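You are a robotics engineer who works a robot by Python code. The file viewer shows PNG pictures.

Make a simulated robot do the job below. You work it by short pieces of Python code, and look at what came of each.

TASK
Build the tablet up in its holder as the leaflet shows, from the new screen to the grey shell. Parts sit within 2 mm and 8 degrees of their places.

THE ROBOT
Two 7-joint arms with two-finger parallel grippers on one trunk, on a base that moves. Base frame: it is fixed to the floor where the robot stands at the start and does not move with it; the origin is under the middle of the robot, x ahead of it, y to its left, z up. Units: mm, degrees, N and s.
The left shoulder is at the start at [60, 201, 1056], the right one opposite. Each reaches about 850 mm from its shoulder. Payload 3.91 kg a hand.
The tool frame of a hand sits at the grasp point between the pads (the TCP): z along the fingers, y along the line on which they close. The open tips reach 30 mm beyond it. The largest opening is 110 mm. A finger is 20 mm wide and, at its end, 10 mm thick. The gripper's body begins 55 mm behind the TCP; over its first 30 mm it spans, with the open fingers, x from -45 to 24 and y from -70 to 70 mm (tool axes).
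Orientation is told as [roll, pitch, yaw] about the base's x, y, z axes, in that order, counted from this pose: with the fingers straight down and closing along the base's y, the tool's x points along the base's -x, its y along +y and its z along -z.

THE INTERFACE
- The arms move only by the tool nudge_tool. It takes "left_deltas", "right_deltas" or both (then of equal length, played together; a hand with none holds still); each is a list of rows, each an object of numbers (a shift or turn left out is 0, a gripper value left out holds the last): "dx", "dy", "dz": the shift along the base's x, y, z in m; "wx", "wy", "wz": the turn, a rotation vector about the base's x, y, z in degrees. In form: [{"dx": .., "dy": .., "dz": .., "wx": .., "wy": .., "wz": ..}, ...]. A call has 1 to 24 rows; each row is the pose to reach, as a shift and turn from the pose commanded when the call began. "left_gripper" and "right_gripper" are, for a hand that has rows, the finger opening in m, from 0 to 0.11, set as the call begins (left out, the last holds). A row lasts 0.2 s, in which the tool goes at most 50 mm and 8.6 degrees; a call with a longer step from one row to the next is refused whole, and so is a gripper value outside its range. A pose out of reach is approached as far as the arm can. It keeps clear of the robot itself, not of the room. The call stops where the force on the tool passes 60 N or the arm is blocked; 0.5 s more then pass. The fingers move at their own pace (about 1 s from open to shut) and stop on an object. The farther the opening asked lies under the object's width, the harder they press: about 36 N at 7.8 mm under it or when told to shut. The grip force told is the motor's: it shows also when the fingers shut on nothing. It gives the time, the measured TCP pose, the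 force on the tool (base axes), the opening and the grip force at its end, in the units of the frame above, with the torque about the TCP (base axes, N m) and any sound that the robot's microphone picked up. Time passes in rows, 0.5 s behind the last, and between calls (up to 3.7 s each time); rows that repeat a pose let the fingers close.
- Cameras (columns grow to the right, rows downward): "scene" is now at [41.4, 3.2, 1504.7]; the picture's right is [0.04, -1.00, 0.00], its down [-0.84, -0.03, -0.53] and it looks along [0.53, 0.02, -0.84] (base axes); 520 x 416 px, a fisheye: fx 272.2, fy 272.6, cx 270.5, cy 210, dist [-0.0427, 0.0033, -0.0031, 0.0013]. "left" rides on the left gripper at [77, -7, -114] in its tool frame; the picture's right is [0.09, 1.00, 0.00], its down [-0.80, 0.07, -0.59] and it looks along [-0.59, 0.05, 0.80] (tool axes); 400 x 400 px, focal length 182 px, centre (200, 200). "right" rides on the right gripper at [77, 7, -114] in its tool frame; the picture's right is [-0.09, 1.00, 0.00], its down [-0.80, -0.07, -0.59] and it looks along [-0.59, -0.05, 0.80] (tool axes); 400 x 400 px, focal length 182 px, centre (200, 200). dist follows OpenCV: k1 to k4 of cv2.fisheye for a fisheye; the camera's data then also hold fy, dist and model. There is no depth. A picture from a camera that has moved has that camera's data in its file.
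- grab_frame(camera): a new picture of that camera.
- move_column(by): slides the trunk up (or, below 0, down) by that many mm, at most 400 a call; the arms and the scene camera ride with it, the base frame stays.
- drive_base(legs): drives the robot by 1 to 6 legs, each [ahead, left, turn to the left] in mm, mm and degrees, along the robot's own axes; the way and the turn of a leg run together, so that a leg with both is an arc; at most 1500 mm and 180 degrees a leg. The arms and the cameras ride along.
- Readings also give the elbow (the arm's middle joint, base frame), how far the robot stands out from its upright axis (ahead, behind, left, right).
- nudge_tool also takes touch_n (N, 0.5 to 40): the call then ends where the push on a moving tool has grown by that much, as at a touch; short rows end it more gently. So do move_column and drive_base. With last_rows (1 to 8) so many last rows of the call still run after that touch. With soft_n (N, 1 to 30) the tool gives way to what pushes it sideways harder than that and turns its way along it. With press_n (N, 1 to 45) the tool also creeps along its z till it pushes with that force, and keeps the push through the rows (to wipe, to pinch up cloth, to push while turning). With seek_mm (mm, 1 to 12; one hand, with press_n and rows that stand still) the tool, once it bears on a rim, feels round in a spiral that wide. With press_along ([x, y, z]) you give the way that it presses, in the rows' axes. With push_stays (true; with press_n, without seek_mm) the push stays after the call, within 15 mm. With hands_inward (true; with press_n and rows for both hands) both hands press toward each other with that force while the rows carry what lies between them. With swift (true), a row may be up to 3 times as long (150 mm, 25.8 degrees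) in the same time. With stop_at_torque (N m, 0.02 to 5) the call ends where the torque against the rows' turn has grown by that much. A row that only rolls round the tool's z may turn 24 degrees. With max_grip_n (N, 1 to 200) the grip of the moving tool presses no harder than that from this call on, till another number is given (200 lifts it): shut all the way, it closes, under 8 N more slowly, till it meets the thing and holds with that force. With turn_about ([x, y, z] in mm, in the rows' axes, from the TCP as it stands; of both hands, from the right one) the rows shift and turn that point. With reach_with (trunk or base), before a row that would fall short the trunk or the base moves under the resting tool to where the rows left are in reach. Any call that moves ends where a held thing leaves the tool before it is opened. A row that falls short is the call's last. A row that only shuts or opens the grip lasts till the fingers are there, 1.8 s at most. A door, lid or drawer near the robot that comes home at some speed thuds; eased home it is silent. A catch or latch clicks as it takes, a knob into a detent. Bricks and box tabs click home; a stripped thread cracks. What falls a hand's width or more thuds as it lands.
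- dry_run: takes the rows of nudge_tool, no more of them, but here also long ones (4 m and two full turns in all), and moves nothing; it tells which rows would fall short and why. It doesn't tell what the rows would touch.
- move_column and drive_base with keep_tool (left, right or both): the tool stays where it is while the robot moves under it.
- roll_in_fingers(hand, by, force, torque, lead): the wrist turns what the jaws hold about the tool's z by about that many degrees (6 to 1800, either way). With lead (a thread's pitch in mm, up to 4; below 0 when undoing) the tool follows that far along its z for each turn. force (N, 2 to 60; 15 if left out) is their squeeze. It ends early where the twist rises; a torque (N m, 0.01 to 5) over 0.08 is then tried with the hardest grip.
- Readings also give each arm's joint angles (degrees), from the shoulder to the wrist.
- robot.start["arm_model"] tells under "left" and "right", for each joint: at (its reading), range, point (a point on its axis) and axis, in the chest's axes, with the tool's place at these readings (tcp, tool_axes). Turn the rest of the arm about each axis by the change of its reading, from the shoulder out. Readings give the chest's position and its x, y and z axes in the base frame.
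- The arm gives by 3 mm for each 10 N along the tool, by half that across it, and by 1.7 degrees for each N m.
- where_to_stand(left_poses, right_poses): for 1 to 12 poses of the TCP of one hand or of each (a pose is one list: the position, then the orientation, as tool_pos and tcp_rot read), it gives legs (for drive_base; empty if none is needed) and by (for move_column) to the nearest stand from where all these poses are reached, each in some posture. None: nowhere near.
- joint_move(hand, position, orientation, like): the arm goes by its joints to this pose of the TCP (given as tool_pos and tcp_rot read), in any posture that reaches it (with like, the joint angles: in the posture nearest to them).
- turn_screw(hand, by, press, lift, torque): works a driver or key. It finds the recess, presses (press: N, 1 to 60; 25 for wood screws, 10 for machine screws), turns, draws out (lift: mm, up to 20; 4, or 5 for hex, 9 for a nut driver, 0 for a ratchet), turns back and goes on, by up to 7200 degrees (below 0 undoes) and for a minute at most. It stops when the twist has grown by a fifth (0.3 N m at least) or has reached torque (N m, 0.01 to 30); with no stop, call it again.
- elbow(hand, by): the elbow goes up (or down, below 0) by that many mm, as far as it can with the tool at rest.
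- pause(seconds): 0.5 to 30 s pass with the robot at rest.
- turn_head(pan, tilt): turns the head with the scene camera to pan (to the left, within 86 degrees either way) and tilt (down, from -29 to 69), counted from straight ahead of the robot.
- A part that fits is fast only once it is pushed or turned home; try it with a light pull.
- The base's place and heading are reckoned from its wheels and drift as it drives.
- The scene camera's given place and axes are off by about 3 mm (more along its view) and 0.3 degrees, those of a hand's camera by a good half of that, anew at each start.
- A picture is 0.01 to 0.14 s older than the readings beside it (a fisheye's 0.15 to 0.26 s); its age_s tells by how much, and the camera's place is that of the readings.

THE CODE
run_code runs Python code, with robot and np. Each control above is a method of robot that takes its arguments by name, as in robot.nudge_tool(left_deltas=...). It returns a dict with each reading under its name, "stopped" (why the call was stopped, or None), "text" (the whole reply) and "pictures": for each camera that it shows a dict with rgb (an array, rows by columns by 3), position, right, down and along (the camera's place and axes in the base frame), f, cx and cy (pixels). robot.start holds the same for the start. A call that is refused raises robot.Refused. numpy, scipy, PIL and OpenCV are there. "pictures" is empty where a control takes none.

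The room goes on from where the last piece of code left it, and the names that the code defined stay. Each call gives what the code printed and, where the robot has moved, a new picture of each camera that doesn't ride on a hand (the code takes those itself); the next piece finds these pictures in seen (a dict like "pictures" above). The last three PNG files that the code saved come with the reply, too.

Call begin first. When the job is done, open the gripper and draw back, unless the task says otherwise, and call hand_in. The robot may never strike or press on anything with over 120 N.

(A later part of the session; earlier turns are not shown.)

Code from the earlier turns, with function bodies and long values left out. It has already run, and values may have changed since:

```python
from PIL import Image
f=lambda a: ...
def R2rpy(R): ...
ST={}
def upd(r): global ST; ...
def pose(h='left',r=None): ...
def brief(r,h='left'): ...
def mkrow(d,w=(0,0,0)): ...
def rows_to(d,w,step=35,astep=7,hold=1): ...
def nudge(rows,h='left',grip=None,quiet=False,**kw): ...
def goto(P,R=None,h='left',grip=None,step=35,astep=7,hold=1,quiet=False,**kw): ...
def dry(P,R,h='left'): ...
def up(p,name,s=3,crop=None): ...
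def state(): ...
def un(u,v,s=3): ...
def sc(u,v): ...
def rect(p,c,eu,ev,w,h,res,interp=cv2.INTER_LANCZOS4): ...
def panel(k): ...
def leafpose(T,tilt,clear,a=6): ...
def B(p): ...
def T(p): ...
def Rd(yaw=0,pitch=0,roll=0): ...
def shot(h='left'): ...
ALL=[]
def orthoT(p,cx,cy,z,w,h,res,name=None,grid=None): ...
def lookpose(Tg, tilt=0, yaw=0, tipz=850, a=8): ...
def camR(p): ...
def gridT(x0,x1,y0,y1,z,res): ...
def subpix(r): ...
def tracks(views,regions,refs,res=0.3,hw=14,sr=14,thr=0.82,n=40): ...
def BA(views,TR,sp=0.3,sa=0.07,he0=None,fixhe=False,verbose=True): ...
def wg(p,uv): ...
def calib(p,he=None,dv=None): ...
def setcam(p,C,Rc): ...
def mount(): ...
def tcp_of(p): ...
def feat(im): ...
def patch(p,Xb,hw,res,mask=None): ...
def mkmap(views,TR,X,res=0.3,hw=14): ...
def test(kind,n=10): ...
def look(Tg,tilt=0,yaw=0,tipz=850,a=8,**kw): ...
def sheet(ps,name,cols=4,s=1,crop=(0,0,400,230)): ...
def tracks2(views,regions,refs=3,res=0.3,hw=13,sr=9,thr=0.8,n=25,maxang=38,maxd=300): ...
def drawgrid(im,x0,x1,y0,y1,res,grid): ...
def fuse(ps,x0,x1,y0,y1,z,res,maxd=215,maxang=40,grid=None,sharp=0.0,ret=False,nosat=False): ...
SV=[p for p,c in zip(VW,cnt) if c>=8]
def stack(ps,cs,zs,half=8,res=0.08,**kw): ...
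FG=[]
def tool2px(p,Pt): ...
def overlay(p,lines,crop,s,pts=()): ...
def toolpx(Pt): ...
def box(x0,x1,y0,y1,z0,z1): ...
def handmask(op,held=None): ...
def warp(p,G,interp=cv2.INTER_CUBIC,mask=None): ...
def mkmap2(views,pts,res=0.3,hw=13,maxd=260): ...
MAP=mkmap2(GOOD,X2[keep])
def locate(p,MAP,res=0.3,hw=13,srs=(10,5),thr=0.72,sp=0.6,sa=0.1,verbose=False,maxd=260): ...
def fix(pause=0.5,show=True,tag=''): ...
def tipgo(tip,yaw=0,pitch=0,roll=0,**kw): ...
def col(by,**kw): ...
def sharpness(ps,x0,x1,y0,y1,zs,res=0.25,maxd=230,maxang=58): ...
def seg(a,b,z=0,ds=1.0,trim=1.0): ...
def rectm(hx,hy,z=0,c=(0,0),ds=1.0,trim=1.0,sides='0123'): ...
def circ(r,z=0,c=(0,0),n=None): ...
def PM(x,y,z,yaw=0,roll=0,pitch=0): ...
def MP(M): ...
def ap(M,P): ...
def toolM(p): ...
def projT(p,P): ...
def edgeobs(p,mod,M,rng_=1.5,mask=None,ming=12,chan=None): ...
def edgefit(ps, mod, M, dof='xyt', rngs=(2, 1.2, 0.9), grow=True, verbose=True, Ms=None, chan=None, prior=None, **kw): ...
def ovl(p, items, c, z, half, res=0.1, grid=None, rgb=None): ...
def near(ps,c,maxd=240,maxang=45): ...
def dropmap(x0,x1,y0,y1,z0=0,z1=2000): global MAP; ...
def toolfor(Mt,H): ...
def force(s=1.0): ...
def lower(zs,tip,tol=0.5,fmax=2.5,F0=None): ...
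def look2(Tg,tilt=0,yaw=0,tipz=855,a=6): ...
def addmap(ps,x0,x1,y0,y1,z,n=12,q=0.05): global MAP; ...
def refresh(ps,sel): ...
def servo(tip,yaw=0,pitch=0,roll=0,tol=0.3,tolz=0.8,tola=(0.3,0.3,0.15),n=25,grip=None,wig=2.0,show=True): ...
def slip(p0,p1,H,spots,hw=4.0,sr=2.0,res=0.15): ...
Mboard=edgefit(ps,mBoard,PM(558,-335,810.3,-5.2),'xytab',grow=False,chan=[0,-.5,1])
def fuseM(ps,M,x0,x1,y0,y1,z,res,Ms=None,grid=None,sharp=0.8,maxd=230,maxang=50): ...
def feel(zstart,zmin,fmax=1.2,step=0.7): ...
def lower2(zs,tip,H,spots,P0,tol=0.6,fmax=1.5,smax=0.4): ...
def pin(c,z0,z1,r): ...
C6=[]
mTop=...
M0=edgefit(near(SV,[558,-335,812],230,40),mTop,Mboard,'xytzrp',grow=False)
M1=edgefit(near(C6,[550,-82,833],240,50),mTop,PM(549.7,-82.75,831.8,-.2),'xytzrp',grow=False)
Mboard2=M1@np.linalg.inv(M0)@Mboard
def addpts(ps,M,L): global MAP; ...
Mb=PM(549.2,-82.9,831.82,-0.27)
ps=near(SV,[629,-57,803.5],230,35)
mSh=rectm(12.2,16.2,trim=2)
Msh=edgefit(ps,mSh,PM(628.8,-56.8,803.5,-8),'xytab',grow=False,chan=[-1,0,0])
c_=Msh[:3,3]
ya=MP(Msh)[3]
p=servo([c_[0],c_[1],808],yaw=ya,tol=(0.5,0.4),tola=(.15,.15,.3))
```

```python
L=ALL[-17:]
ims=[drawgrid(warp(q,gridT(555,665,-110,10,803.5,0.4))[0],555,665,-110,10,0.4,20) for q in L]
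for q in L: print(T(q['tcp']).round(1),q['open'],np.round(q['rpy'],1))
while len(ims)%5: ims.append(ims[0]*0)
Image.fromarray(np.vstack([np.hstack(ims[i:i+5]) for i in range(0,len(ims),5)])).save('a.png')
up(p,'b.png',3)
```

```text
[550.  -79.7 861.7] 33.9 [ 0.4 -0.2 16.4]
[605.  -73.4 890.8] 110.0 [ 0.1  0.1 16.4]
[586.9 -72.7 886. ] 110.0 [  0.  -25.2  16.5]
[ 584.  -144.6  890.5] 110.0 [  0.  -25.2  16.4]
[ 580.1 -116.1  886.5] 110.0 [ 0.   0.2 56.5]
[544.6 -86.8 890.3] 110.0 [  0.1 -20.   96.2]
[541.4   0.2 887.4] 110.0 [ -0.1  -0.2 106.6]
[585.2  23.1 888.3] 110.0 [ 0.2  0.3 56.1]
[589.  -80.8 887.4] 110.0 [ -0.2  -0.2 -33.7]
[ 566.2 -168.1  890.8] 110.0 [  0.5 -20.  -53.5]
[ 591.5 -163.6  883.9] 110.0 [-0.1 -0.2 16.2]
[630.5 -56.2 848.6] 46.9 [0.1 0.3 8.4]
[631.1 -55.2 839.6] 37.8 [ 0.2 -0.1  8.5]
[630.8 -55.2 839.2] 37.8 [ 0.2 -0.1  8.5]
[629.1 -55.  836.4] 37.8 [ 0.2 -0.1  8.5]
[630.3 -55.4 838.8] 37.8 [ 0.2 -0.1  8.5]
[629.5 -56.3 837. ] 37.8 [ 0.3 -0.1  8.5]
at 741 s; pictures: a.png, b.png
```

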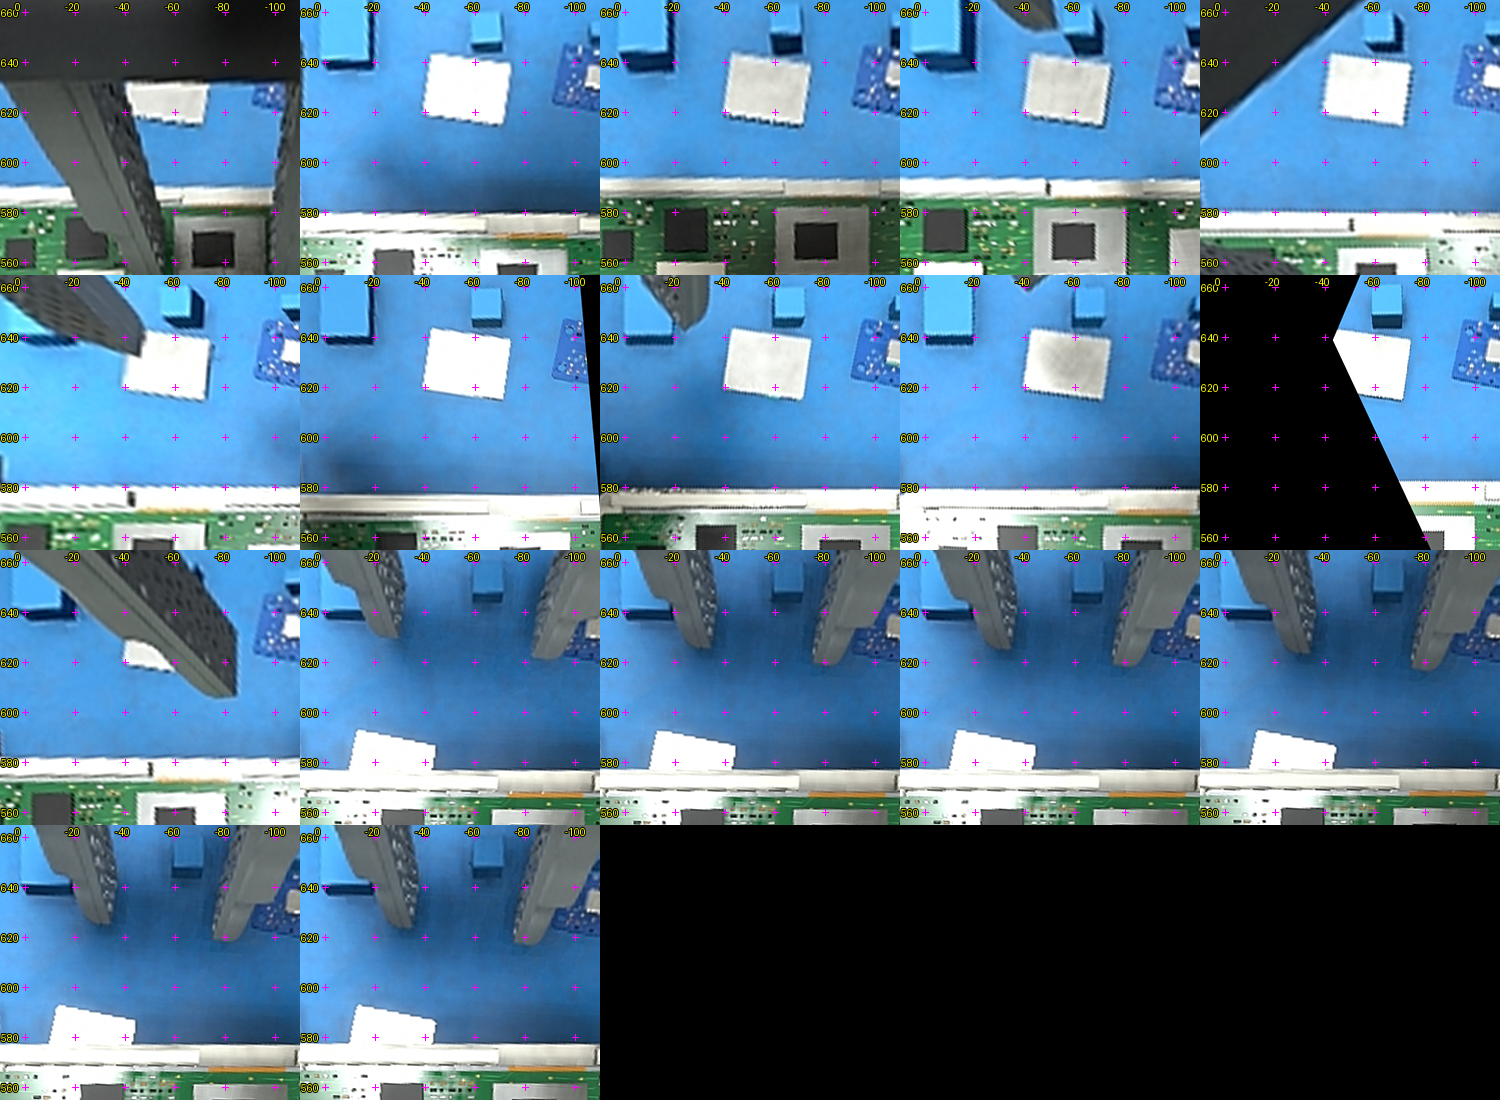

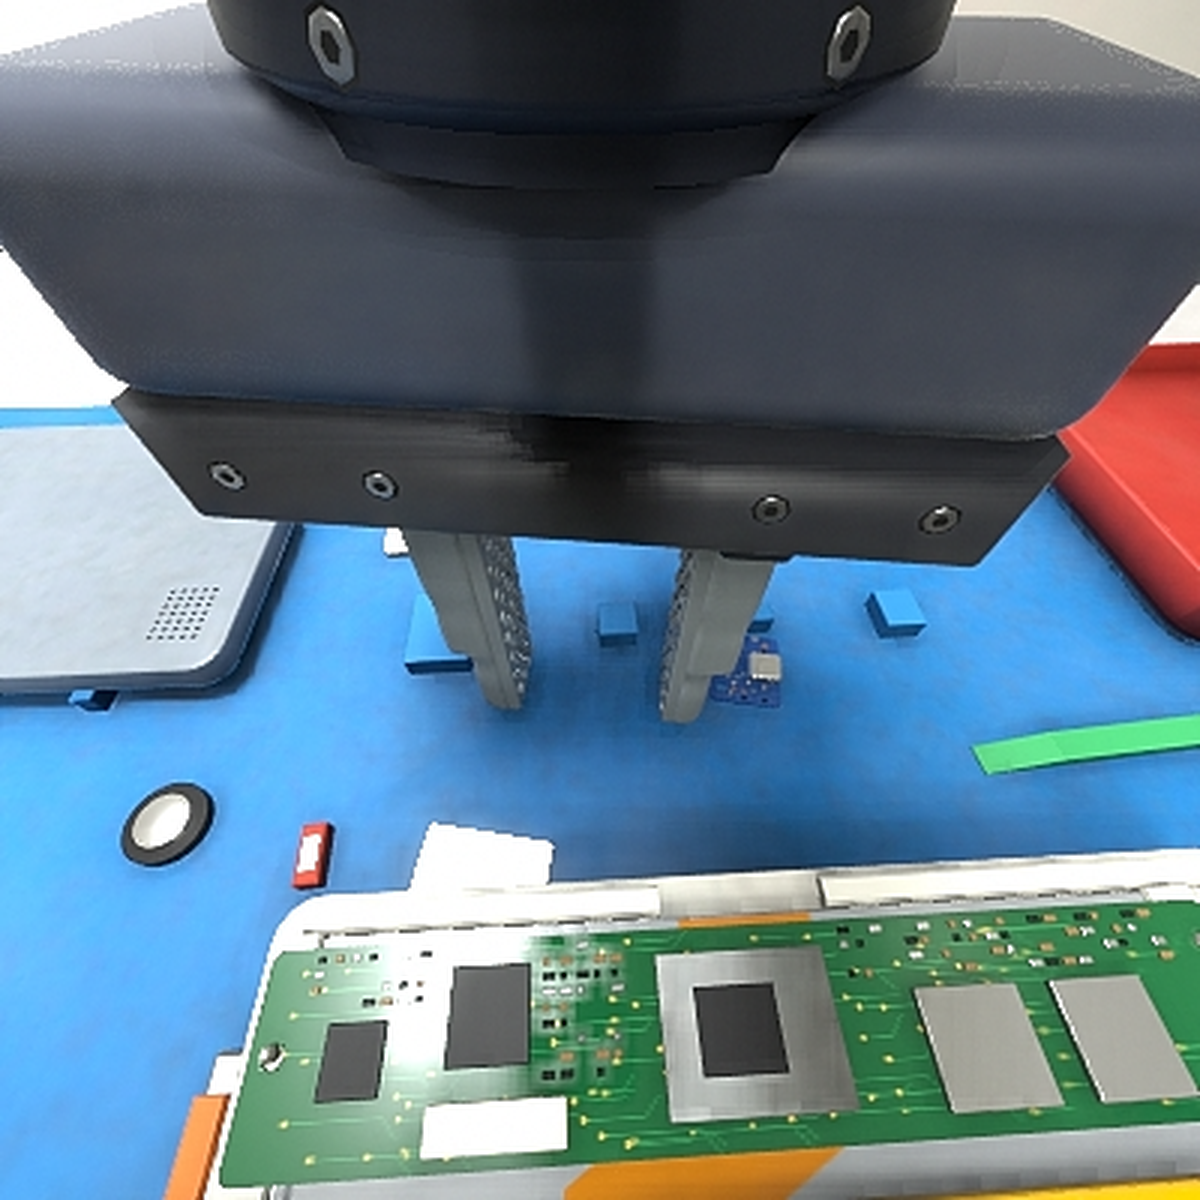

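```python
dropmap(610,648,-80,-35,800,807)
col(30)
tipgo([640,-57,862],yaw=-8,quiet=True,grip=60,max_grip_n=14)
C7=[]
for t_,ya in [([690,-25,850],0),([620,40,855],90),([620,-90,855],-90)]:
    tipgo([t_[0],t_[1],865],yaw=ya,quiet=True); tipgo(t_,yaw=ya,quiet=True); C7.append(fix())
Image.fromarray(np.hstack([drawgrid(warp(q,gridT(550,660,-80,25,803.5,0.2))[0],550,660,-80,25,0.2,10) for q in C7])).save('a.png')
up(C7[-1],'b.png',5,(50,0,350,200))
```

```text
map 168 163
 n 38 e 0.18 tip [690.27 -24.59 848.07] [-0.17  0.32  0.07] read [689.8 -25.  848.6] F [ 0.2  0.2 -0.7] open 59.9
 n 26 e 0.24 tip [619.16  41.86 854.77] [-0.07 -0.02 90.12] read [620.1  41.  854.9] F [-0.  -0.1  0.1] open 59.9
 n 44 e 0.13 tip [619.32 -90.6  855.31] [ -0.35  -0.28 -90.06] read [620.6 -90.4 855.8] F [-0.4 -0.3 -0.5] open 59.9
at 760 s; pictures: scene, a.png, b.png
```

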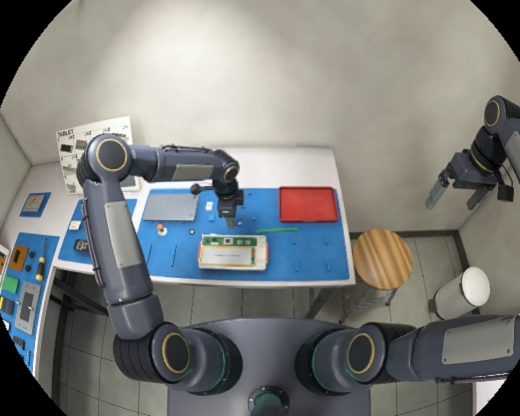

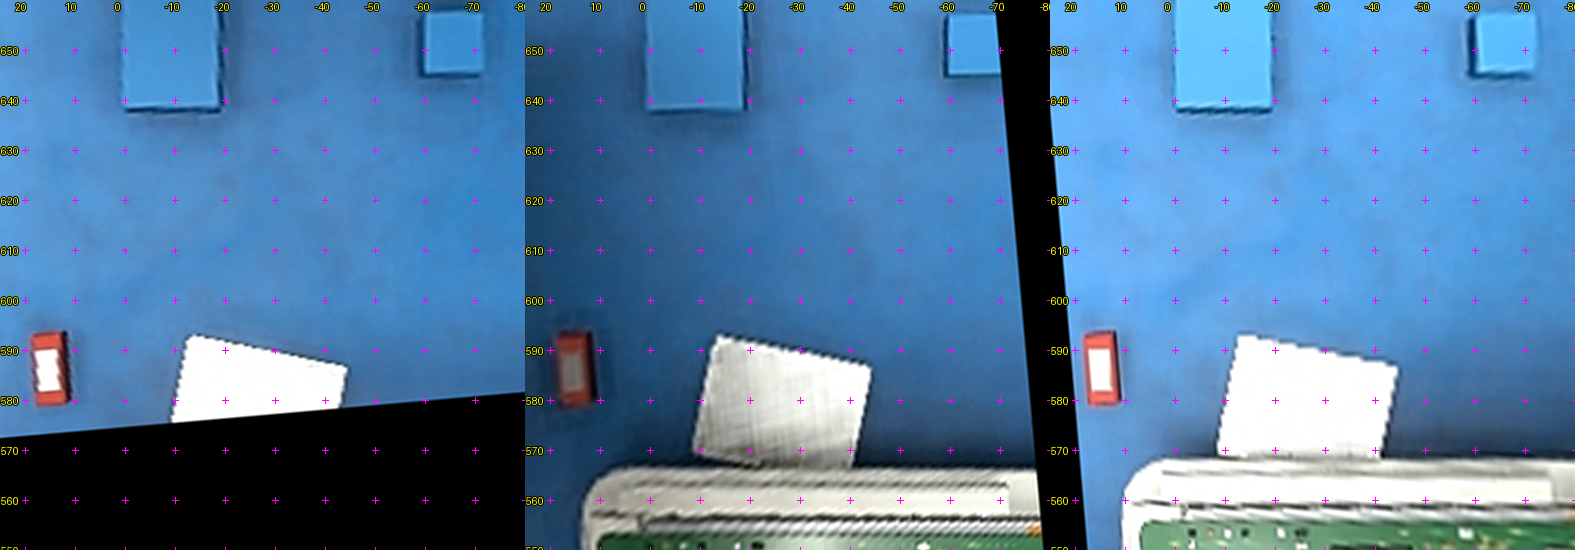

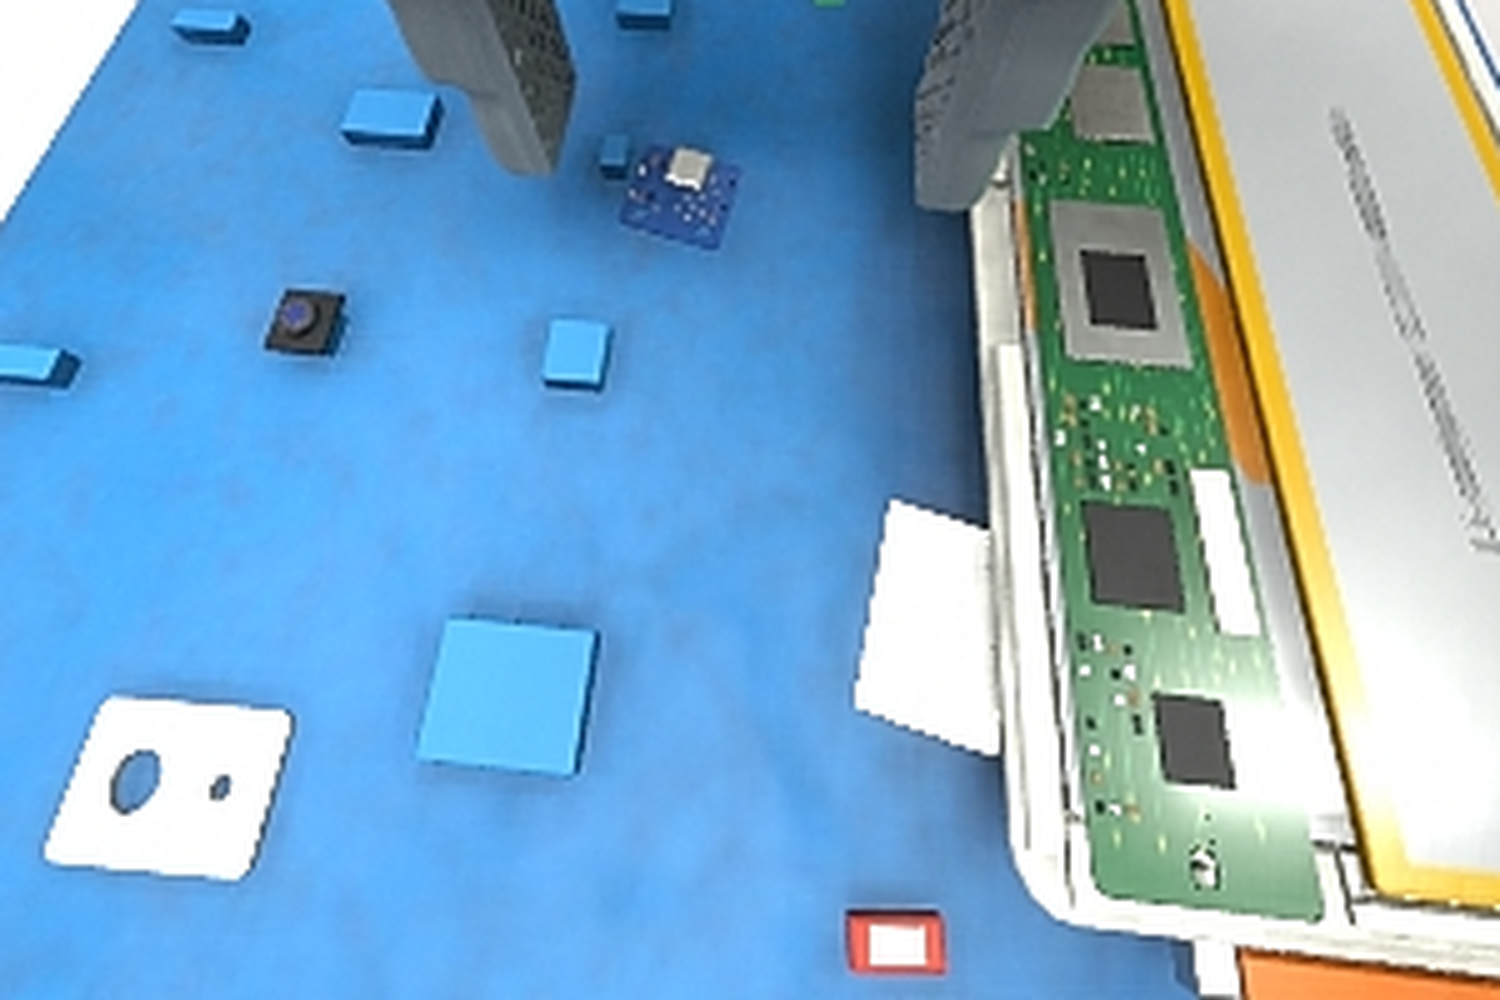

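```python
Msh=edgefit(C7,rectm(12.1,16.1,trim=2,sides='013'),PM(578,-26.5,803.55,-11.5),'xyt',grow=False,chan=[-1,0,0])
tipgo([600,-40,868],yaw=-40,quiet=True,grip=40)
tipgo([594,-28,860],yaw=-5,quiet=True); print(ST['left_joint angles'])
tipgo([594,-28,842],yaw=-5,quiet=True,step=8)
p=servo([590,-28.3,840],yaw=-5,tol=(0.6,0.6),tola=(.15,.15,.5))
col(-20,touch_n=3); p=fix()
col(807-p['tip'][2],touch_n=3); p=fix()
up(p,'a.png',6,(90,100,310,230))
```

```text
fit n 186 mad 0.08 {} [578.08 -26.19 803.55 -11.45   0.     0.  ]
[1.2, 47.8, 4.2, 98.7, -37.4, 40.6, 27.0]
servo it 13 n 50 e 0.14 tip [590.1  -28.37 839.4 ] err [-0.1   0.07  0.6 ] [ 0.03  0.07 -4.97] F [ 0.1  0.2 -0.8] open 39.8
 n 43 e 0.12 tip [590.35 -28.82 819.49] [ 0.02  0.05 -5.01] read [589.9 -28.8 820.6] F [-0.3 -0.2  0.5] open 39.8
 n 38 e 0.17 tip [589.84 -28.2  807.01] [-0.02  0.09 -4.97] read [590.3 -29.3 807. ] F [-0.1  0.7 -0.2] open 39.8
at 783 s; pictures: scene, a.png
```

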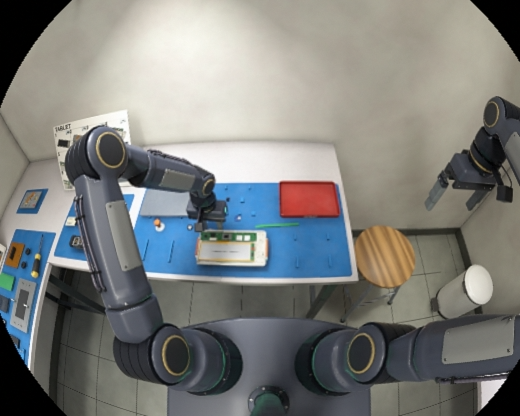

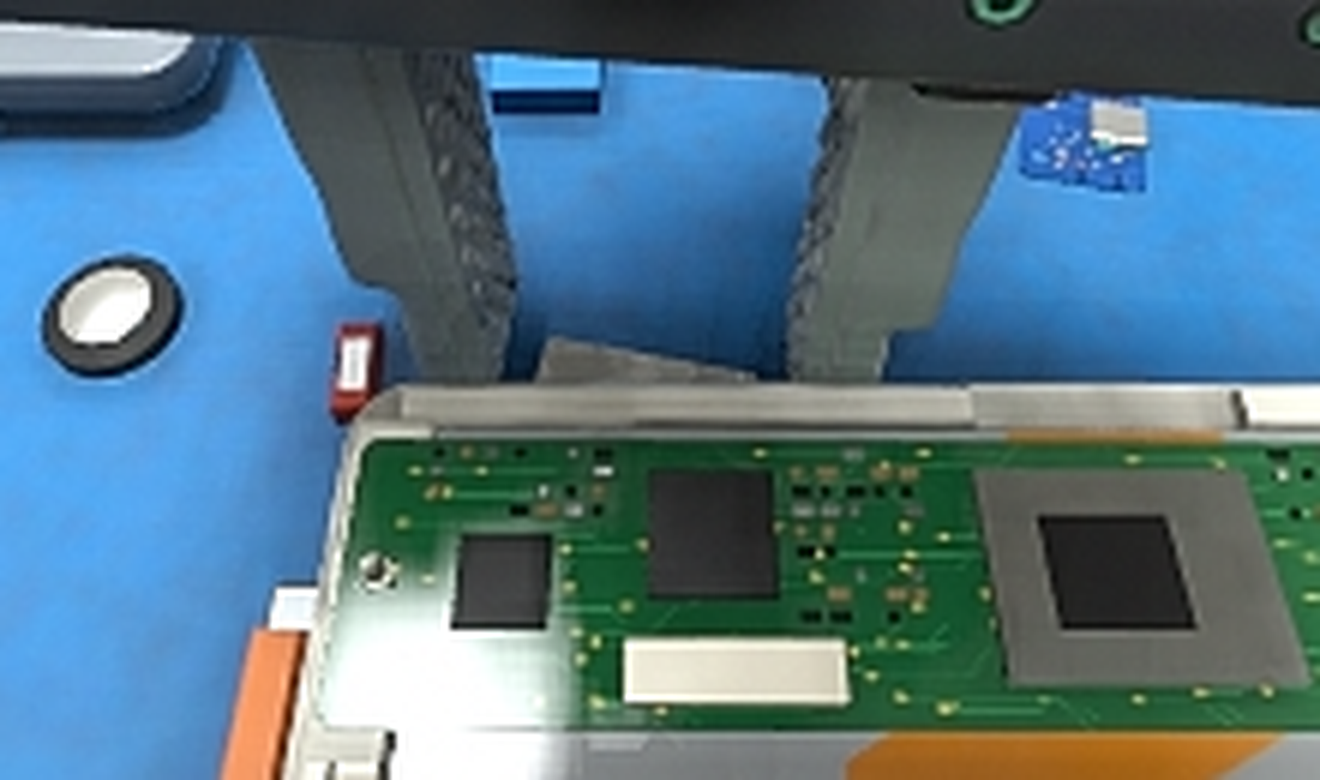

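```python
p=feel(803,801.3,fmax=0.9,step=0.7)
nudge([mkrow((0,0,0))]*14,grip=28,max_grip_n=6); p=fix()
up(p,'a.png',6,(90,100,310,230))
```

```text
tip [589.69 -28.78 802.95] [ 0.    0.05 -5.  ] dF [-0.6 -0.2  0.1] Tq [ 0.01  0.03 -0.03] n 34
 tip [589.97 -28.76 802.05] [ 0.    0.07 -4.99] dF [-0.2 -0.2  0.3] Tq [0.   0.01 0.01] n 36
 tip [589.92 -27.96 801.91] [-0.04  0.05 -4.97] dF [-0.   0.2  1.3] Tq [-0.04 -0.01  0.02] n 35
t=793 pos [574.8, 138.3, 832.1] rot [0.1, 0.1, 11.5] F [-0.3, 0.3, 1.9] T [-0.05, 0.01, 0.02] open 31.6 grip 5.8 stop=None left joints allow a turn about the tool's z of: [220.0, -220.0]
 n 34 e 0.17 tip [590.41 -28.53 801.81] [-0.15  0.17 -4.99] read [590.4 -29.7 802.1] F [-0.9  0.8  2.4] open 31.6
at 793 s; pictures: scene, a.png
```

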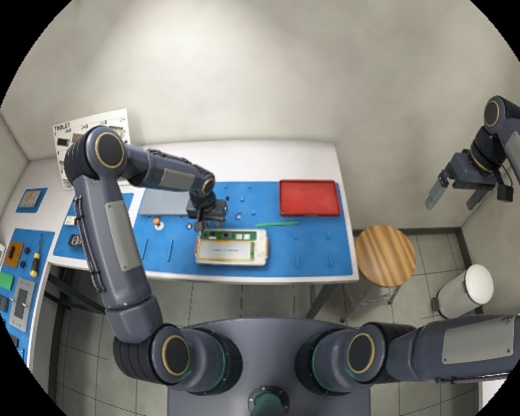

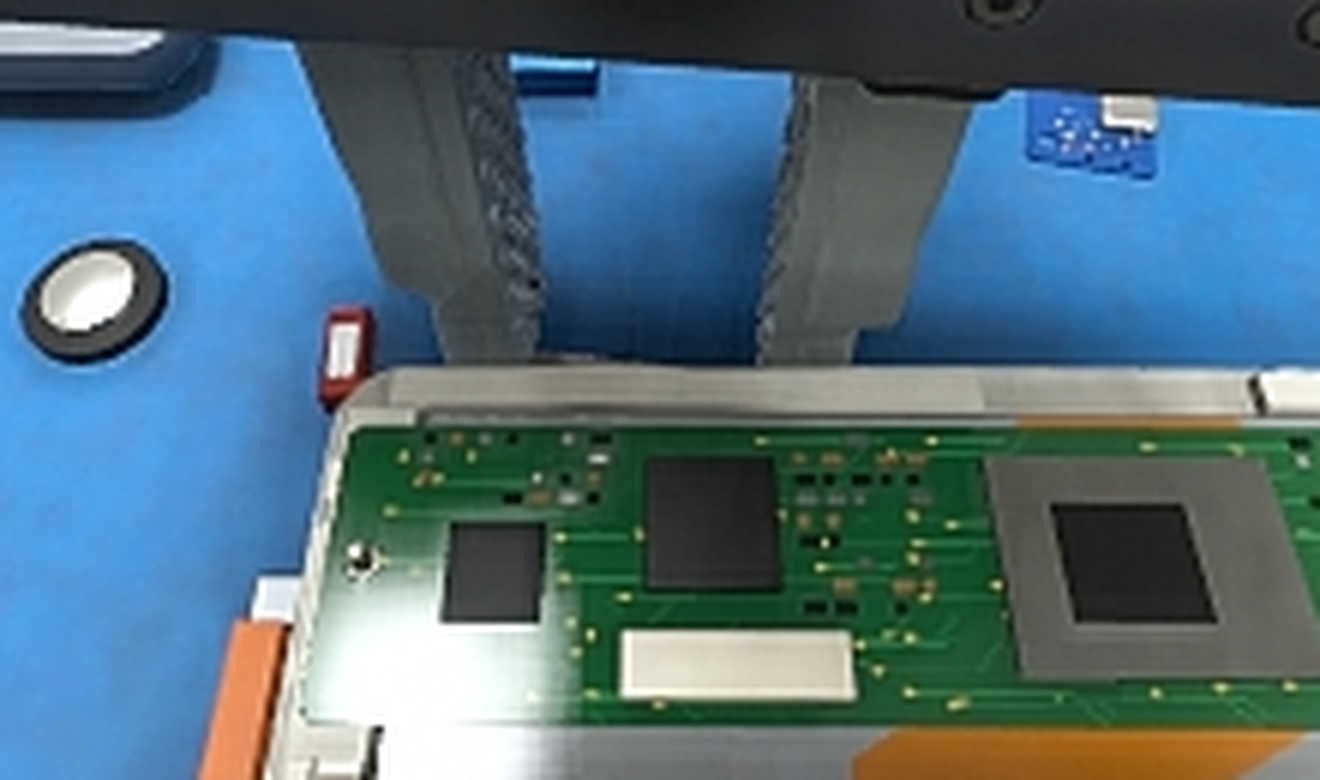

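```python
col(3.5)
nudge(rows_to(B([32,-19,0]),np.zeros(3),step=6)); p=fix()
up(p,'a.png',6,(90,100,310,230))
```

```text
col stopped: the held thing left the tool; the commanded pose is now the measured one
t=796 pos [609.1, 128.9, 834.7] rot [0.2, 0.3, 11.5] F [0.2, 0.1, -1.7] T [0.01, 0.0, -0.01] open 29.8 grip 0.0 stop=None left joints allow a turn about the tool's z of: [220.0, -210.0]
 n 56 e 0.18 tip [620.7  -47.34 805.74] [ 0.08  0.24 -4.93] read [620.5 -48.  805.1] F [-0.1 -0.1  0.1] open 29.8
at 797 s; pictures: scene, a.png
```

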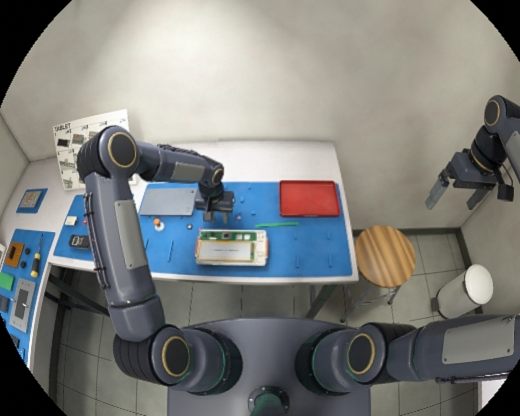

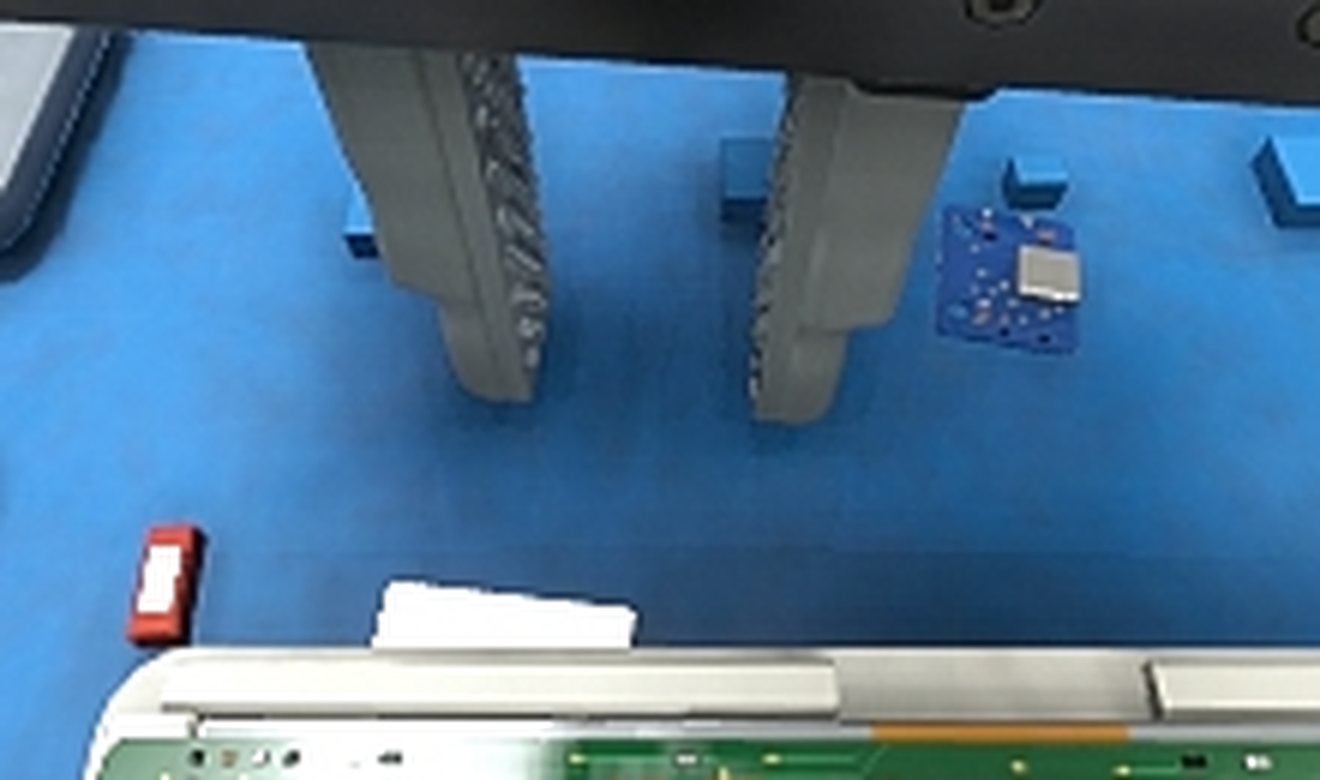

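```python
Msh=edgefit(p,rectm(12.1,16.1,trim=1.5,sides='013')[rectm(12.1,16.1,trim=1.5,sides='013')[:,0]>4],PM(578,-27.5,803.55,-5),'xyt',grow=False,chan=[-1,0,0],rngs=(3,1.5,1))
Image.fromarray(np.hstack([drawgrid(warp(q,gridT(565,610,-60,5,803.5,0.12))[0],565,610,-60,5,0.12,5) for q in ALL[-3:]])).save('a.png')
# finger tip shape against the bright screen
q=FG[2]; im=Image.fromarray(q['rgb']).crop((172,152,228,176)).rotate(180).resize((56*28,24*28),Image.BICUBIC); im.save('b.png')
```

```text
fit n 8 mad 0.17 {} [577.88 -28.9  803.55  -5.5    0.     0.  ]
at 797 s; pictures: a.png, b.png
```

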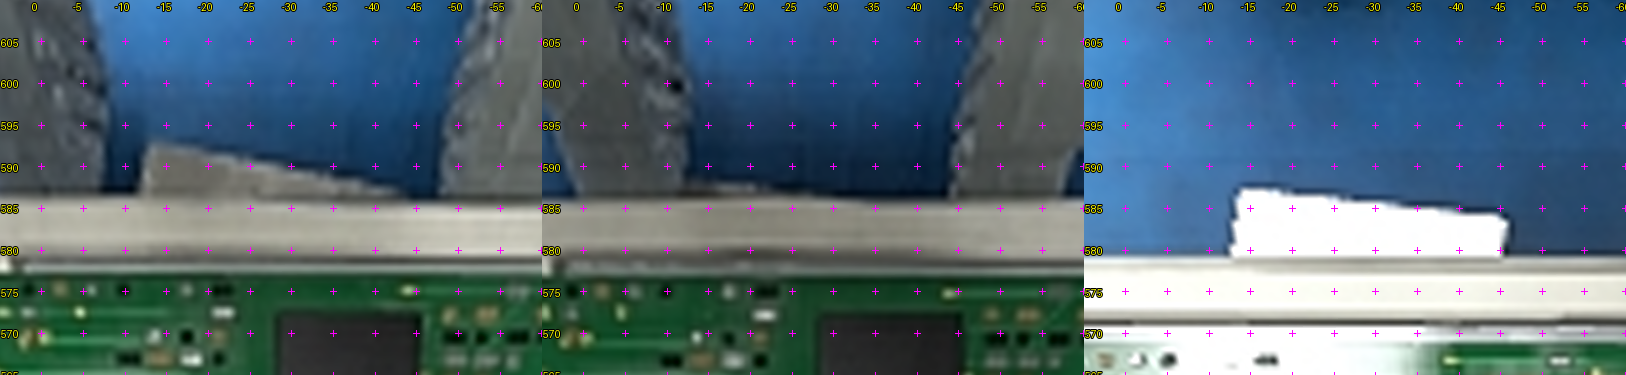

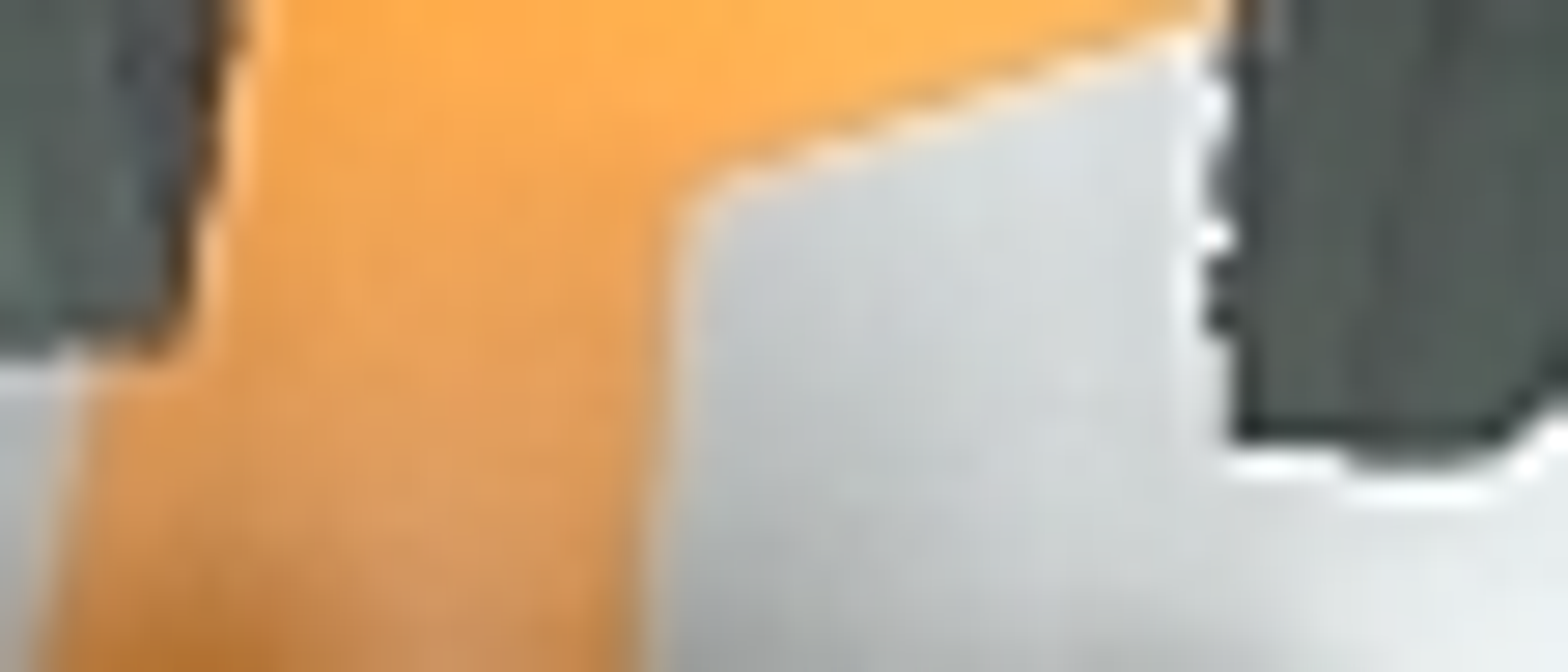

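```python
col(12)
nudge([mkrow((0,0,0))]*8,grip=0,max_grip_n=14,quiet=True)
tipgo([596,-29,815],yaw=0,quiet=True,step=8)
p=servo([590,-29,812],yaw=0,tol=(0.7,1.0),tola=(.2,.2,.4))
p=servo([586.6,-29,809],yaw=0,tol=(0.5,1.0),tola=(.2,.2,.4),wig=1.0)
p=feel(804.8,802.5,fmax=1.5,step=0.7)
up(p,'a.png',6,(90,100,310,230))
```

```text
servo it 2 n 43 e 0.11 tip [590.25 -28.22 812.2 ] err [-0.25 -0.78 -0.2 ] [-0.04  0.05 -0.03] F [-0.7 -1.  -0.1] open 0.0
servo it 4 n 43 e 0.12 tip [586.63 -29.21 808.37] err [-0.03  0.21  0.63] [-0.06  0.09 -0.04] F [1.1 0.4 0.3] open 0.0
 tip [586.14 -29.04 804.76] [-0.06  0.09 -0.07] dF [-0.4 -0.1 -0.1] Tq [-0.03  0.01  0.01] n 40
 tip [585.97 -29.37 804.14] [-0.06  0.01 -0.04] dF [-0.2  0.2  0.4] Tq [ 0.02  0.02 -0.02] n 41
 tip [585.79 -29.75 803.78] [-0.07  0.02 -0.04] dF [-0.2 -0.1  1. ] Tq [-0.02 -0.    0.01] n 39
 tip [586.39 -29.32 803.72] [-0.02  0.05 -0.01] dF [-0.8  0.7  4.4] Tq [-0.01  0.06  0.03] n 40
at 817 s; pictures: scene, a.png
```

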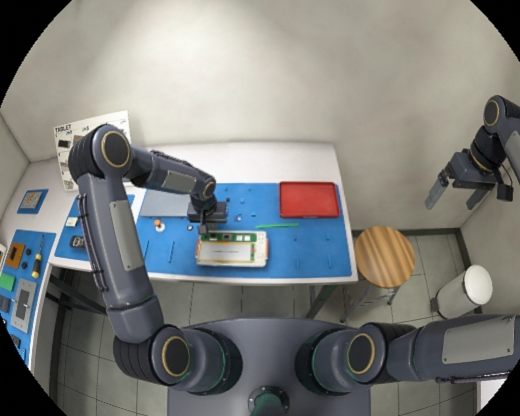

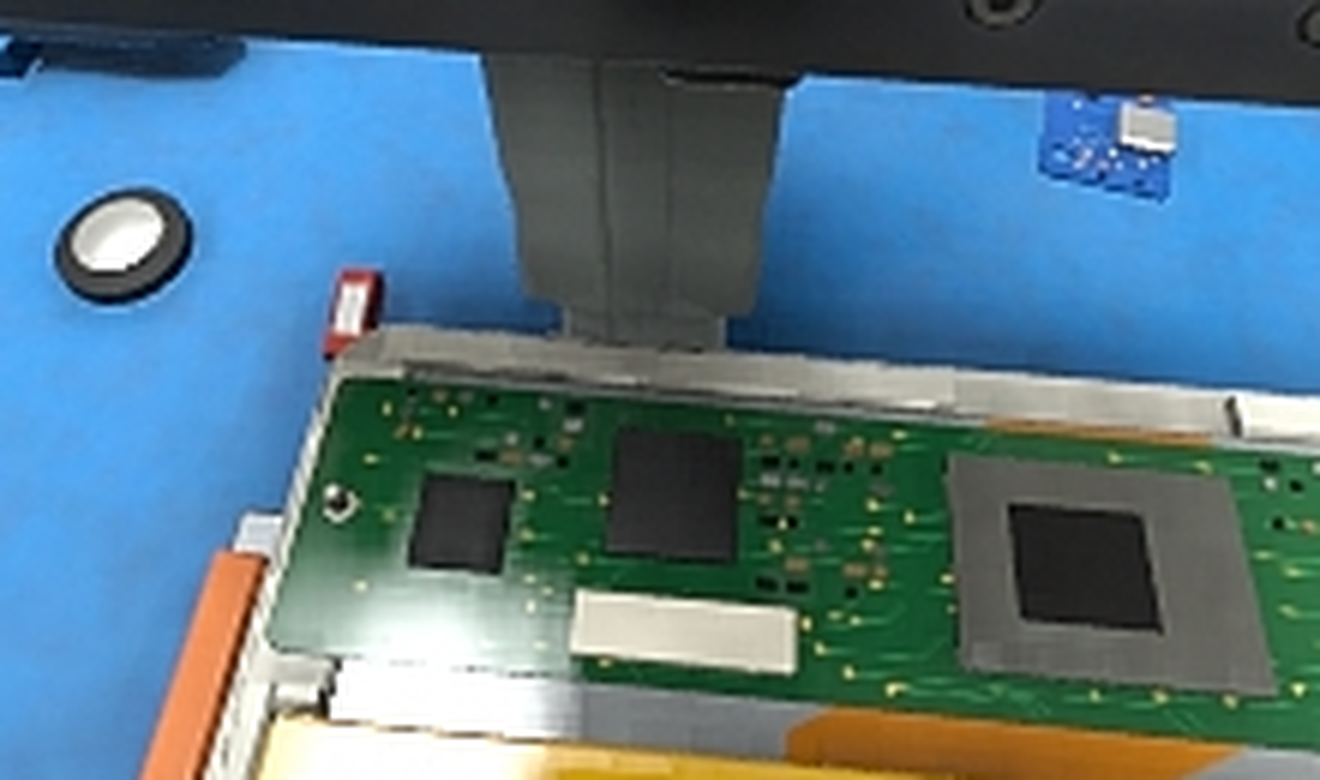

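```python
nudge(rows_to(B([36,-10,0]),np.zeros(3),step=2.0),press_n=3.5); p=fix()
up(p,'a.png',6,(90,100,310,230))
```

```text
t=821 pos [607.7, 137.7, 831.2] rot [0.1, -0.1, 16.4] F [-2.0, -0.5, 2.8] T [-0.02, 0.11, -0.06] open 0.0 grip 26.0 stop=None left joints allow a turn about the tool's z of: [220.0, -210.0]
 n 53 e 0.17 tip [622.29 -39.34 801.95] [ 0.05 -0.21 -0.01] read [622.  -39.4 801.2] F [-1.6 -1.3  2.3] open 0.0
at 821 s; pictures: scene, a.png
```

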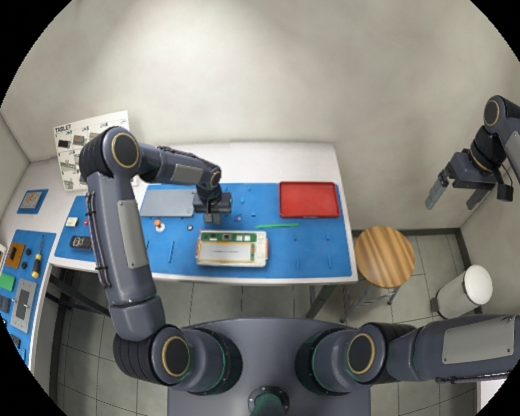

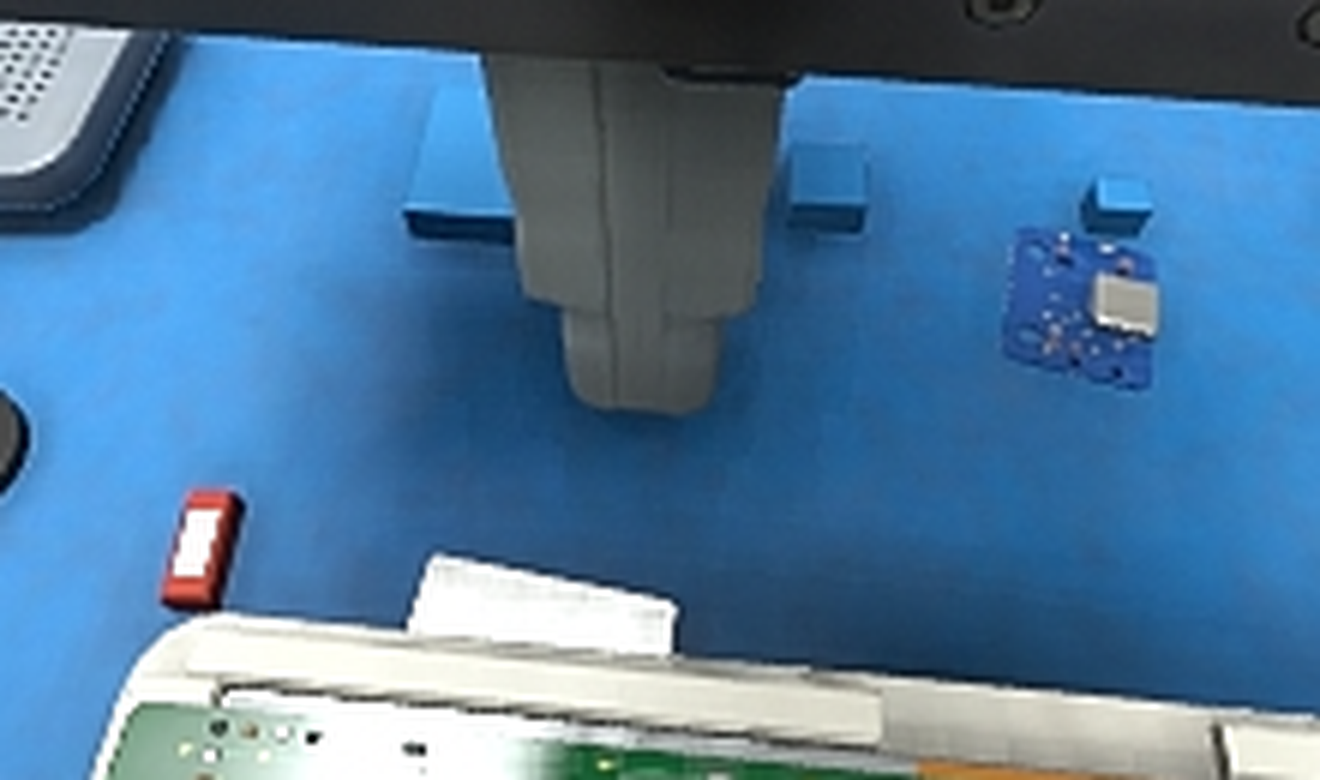

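```python
col(20); tipgo([625,-40,860],quiet=True,step=15,grip=60)
tipgo([625,35,862],yaw=90,quiet=True); tipgo([625,35,850],yaw=90,quiet=True); q1=fix()
Msh=edgefit(q1,rectm(12.1,16.1,trim=2,sides='013'),PM(574,-28.5,803.55,-5.5),'xyt',grow=False,chan=[-1,0,0],rngs=(3,1.5,1))
Image.fromarray(ovl(q1,[(ap(Msh,rectm(12.1,16.1)[:,:3]),(255,0,0))],(580,-25),803.55,(30,50),0.09,5)).save('a.png')
```

```text
n 26 e 0.22 tip [625.73  34.42 850.32] [-0.31  0.16 90.46] read [626.9  33.  850.7] F [-0.6  0.1  0.4] open 60.5
  fit n 69 mad 0.08 {} [575.21 -29.03 803.55  -5.82   0.     0.  ]
at 829 s; pictures: scene, a.png
```

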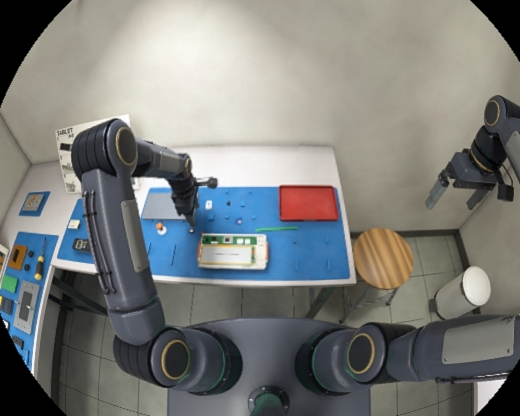

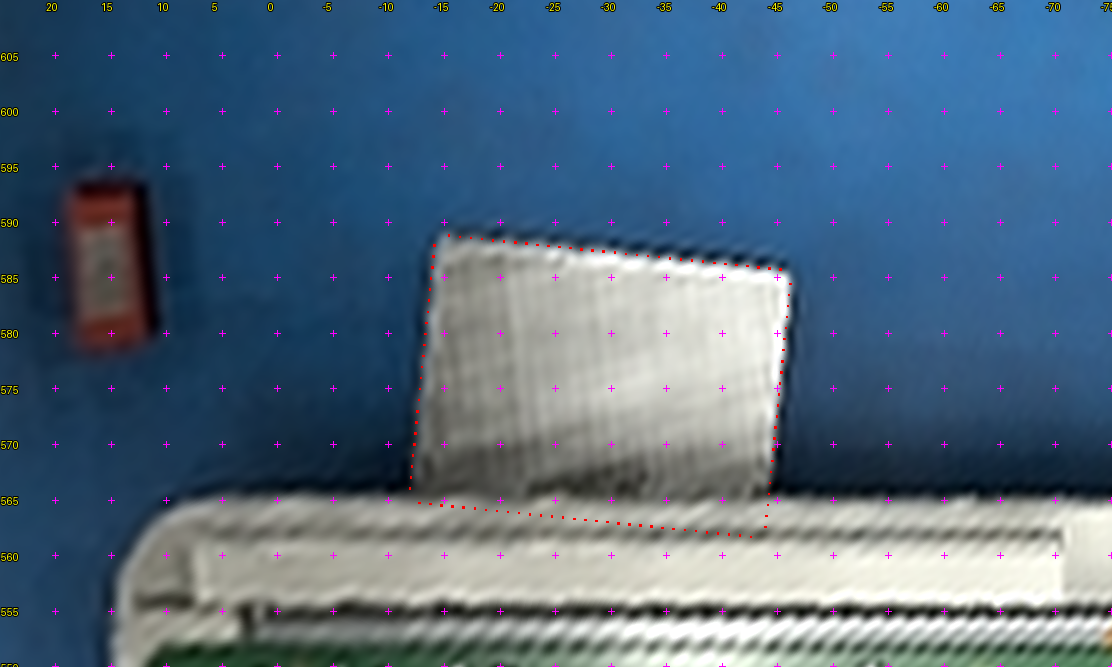

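```python
tipgo([610,0,868],yaw=45,quiet=True,grip=38)
tipgo([596,-29.5,860],yaw=-2,quiet=True)
tipgo([594,-29.5,842],yaw=-2,quiet=True,step=8)
p=servo([590,-29.6,840],yaw=-2,tol=(1,1),tolz=1.5,tola=(.2,.2,.4))
col(-30,touch_n=3)
p=servo([586.2,-29.6,807],yaw=-2,tol=(0.4,0.5),tola=(.15,.15,.4),wig=1.0)
p=feel(802.8,801.3,fmax=0.9,step=0.7)
nudge([mkrow((0,0,0))]*14,grip=26,max_grip_n=9); p=fix()
nudge(rows_to(B([8,0,0]),np.zeros(3),step=1.0),press_n=1.5); p=fix()
up(p,'a.png',6,(90,100,310,230))
```

```text
servo it 3 n 51 e 0.13 tip [590.39 -30.07 839.76] err [-0.39  0.47  0.24] [ 0.17  0.21 -2.08] F [-0.1  0.   0.3] open 37.8
servo it 3 n 41 e 0.15 tip [586.09 -29.87 807.33] err [ 0.11  0.27 -0.33] [ 0.02 -0.1  -1.84] F [-0.3  0.4  0.2] open 37.8
 tip [586.41 -30.09 802.89] [ 0.04 -0.08 -1.86] dF [ 0.4 -0.2  0. ] Tq [0.03 0.03 0.  ] n 37
 tip [586.25 -30.41 802.24] [ 0.01 -0.07 -1.87] dF [ 0.5 -0.1 -0.1] Tq [0.02 0.01 0.03] n 36
 tip [586.08 -29.73 801.93] [-0.04 -0.07 -1.85] dF [ 0.4 -0.1  1.2] Tq [-0.03  0.01  0.02] n 37
t=855 pos [570.6, 137.8, 834.0] rot [0.0, 0.0, 14.5] F [1.1, -0.6, 2.6] T [-0.09, -0.04, 0.0] open 31.9 grip 9.1 stop=None left joints allow a turn about the tool's z of: [220.0, -220.0]
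 n 38 e 0.15 tip [585.82 -29.8  801.85] [-0.16  0.01 -1.82] read [586.2 -29.  804. ] F [ 0.3 -0.4  2.1] open 31.9
t=857 pos [578.1, 139.3, 830.8] rot [0.0, 0.0, 14.5] F [-0.7, 0.2, 1.5] T [-0.01, 0.04, -0.07] open 31.6 grip 8.5 stop=None left joints allow a turn about the tool's z of: [220.0, -220.0]
 n 33 e 0.14 tip [593.23 -30.16 801.87] [-0.13  0.13 -1.86] read [593.8 -29.7 800.8] F [-0.5  0.3  2.1] open 31.6
at 858 s; pictures: scene, a.png
```

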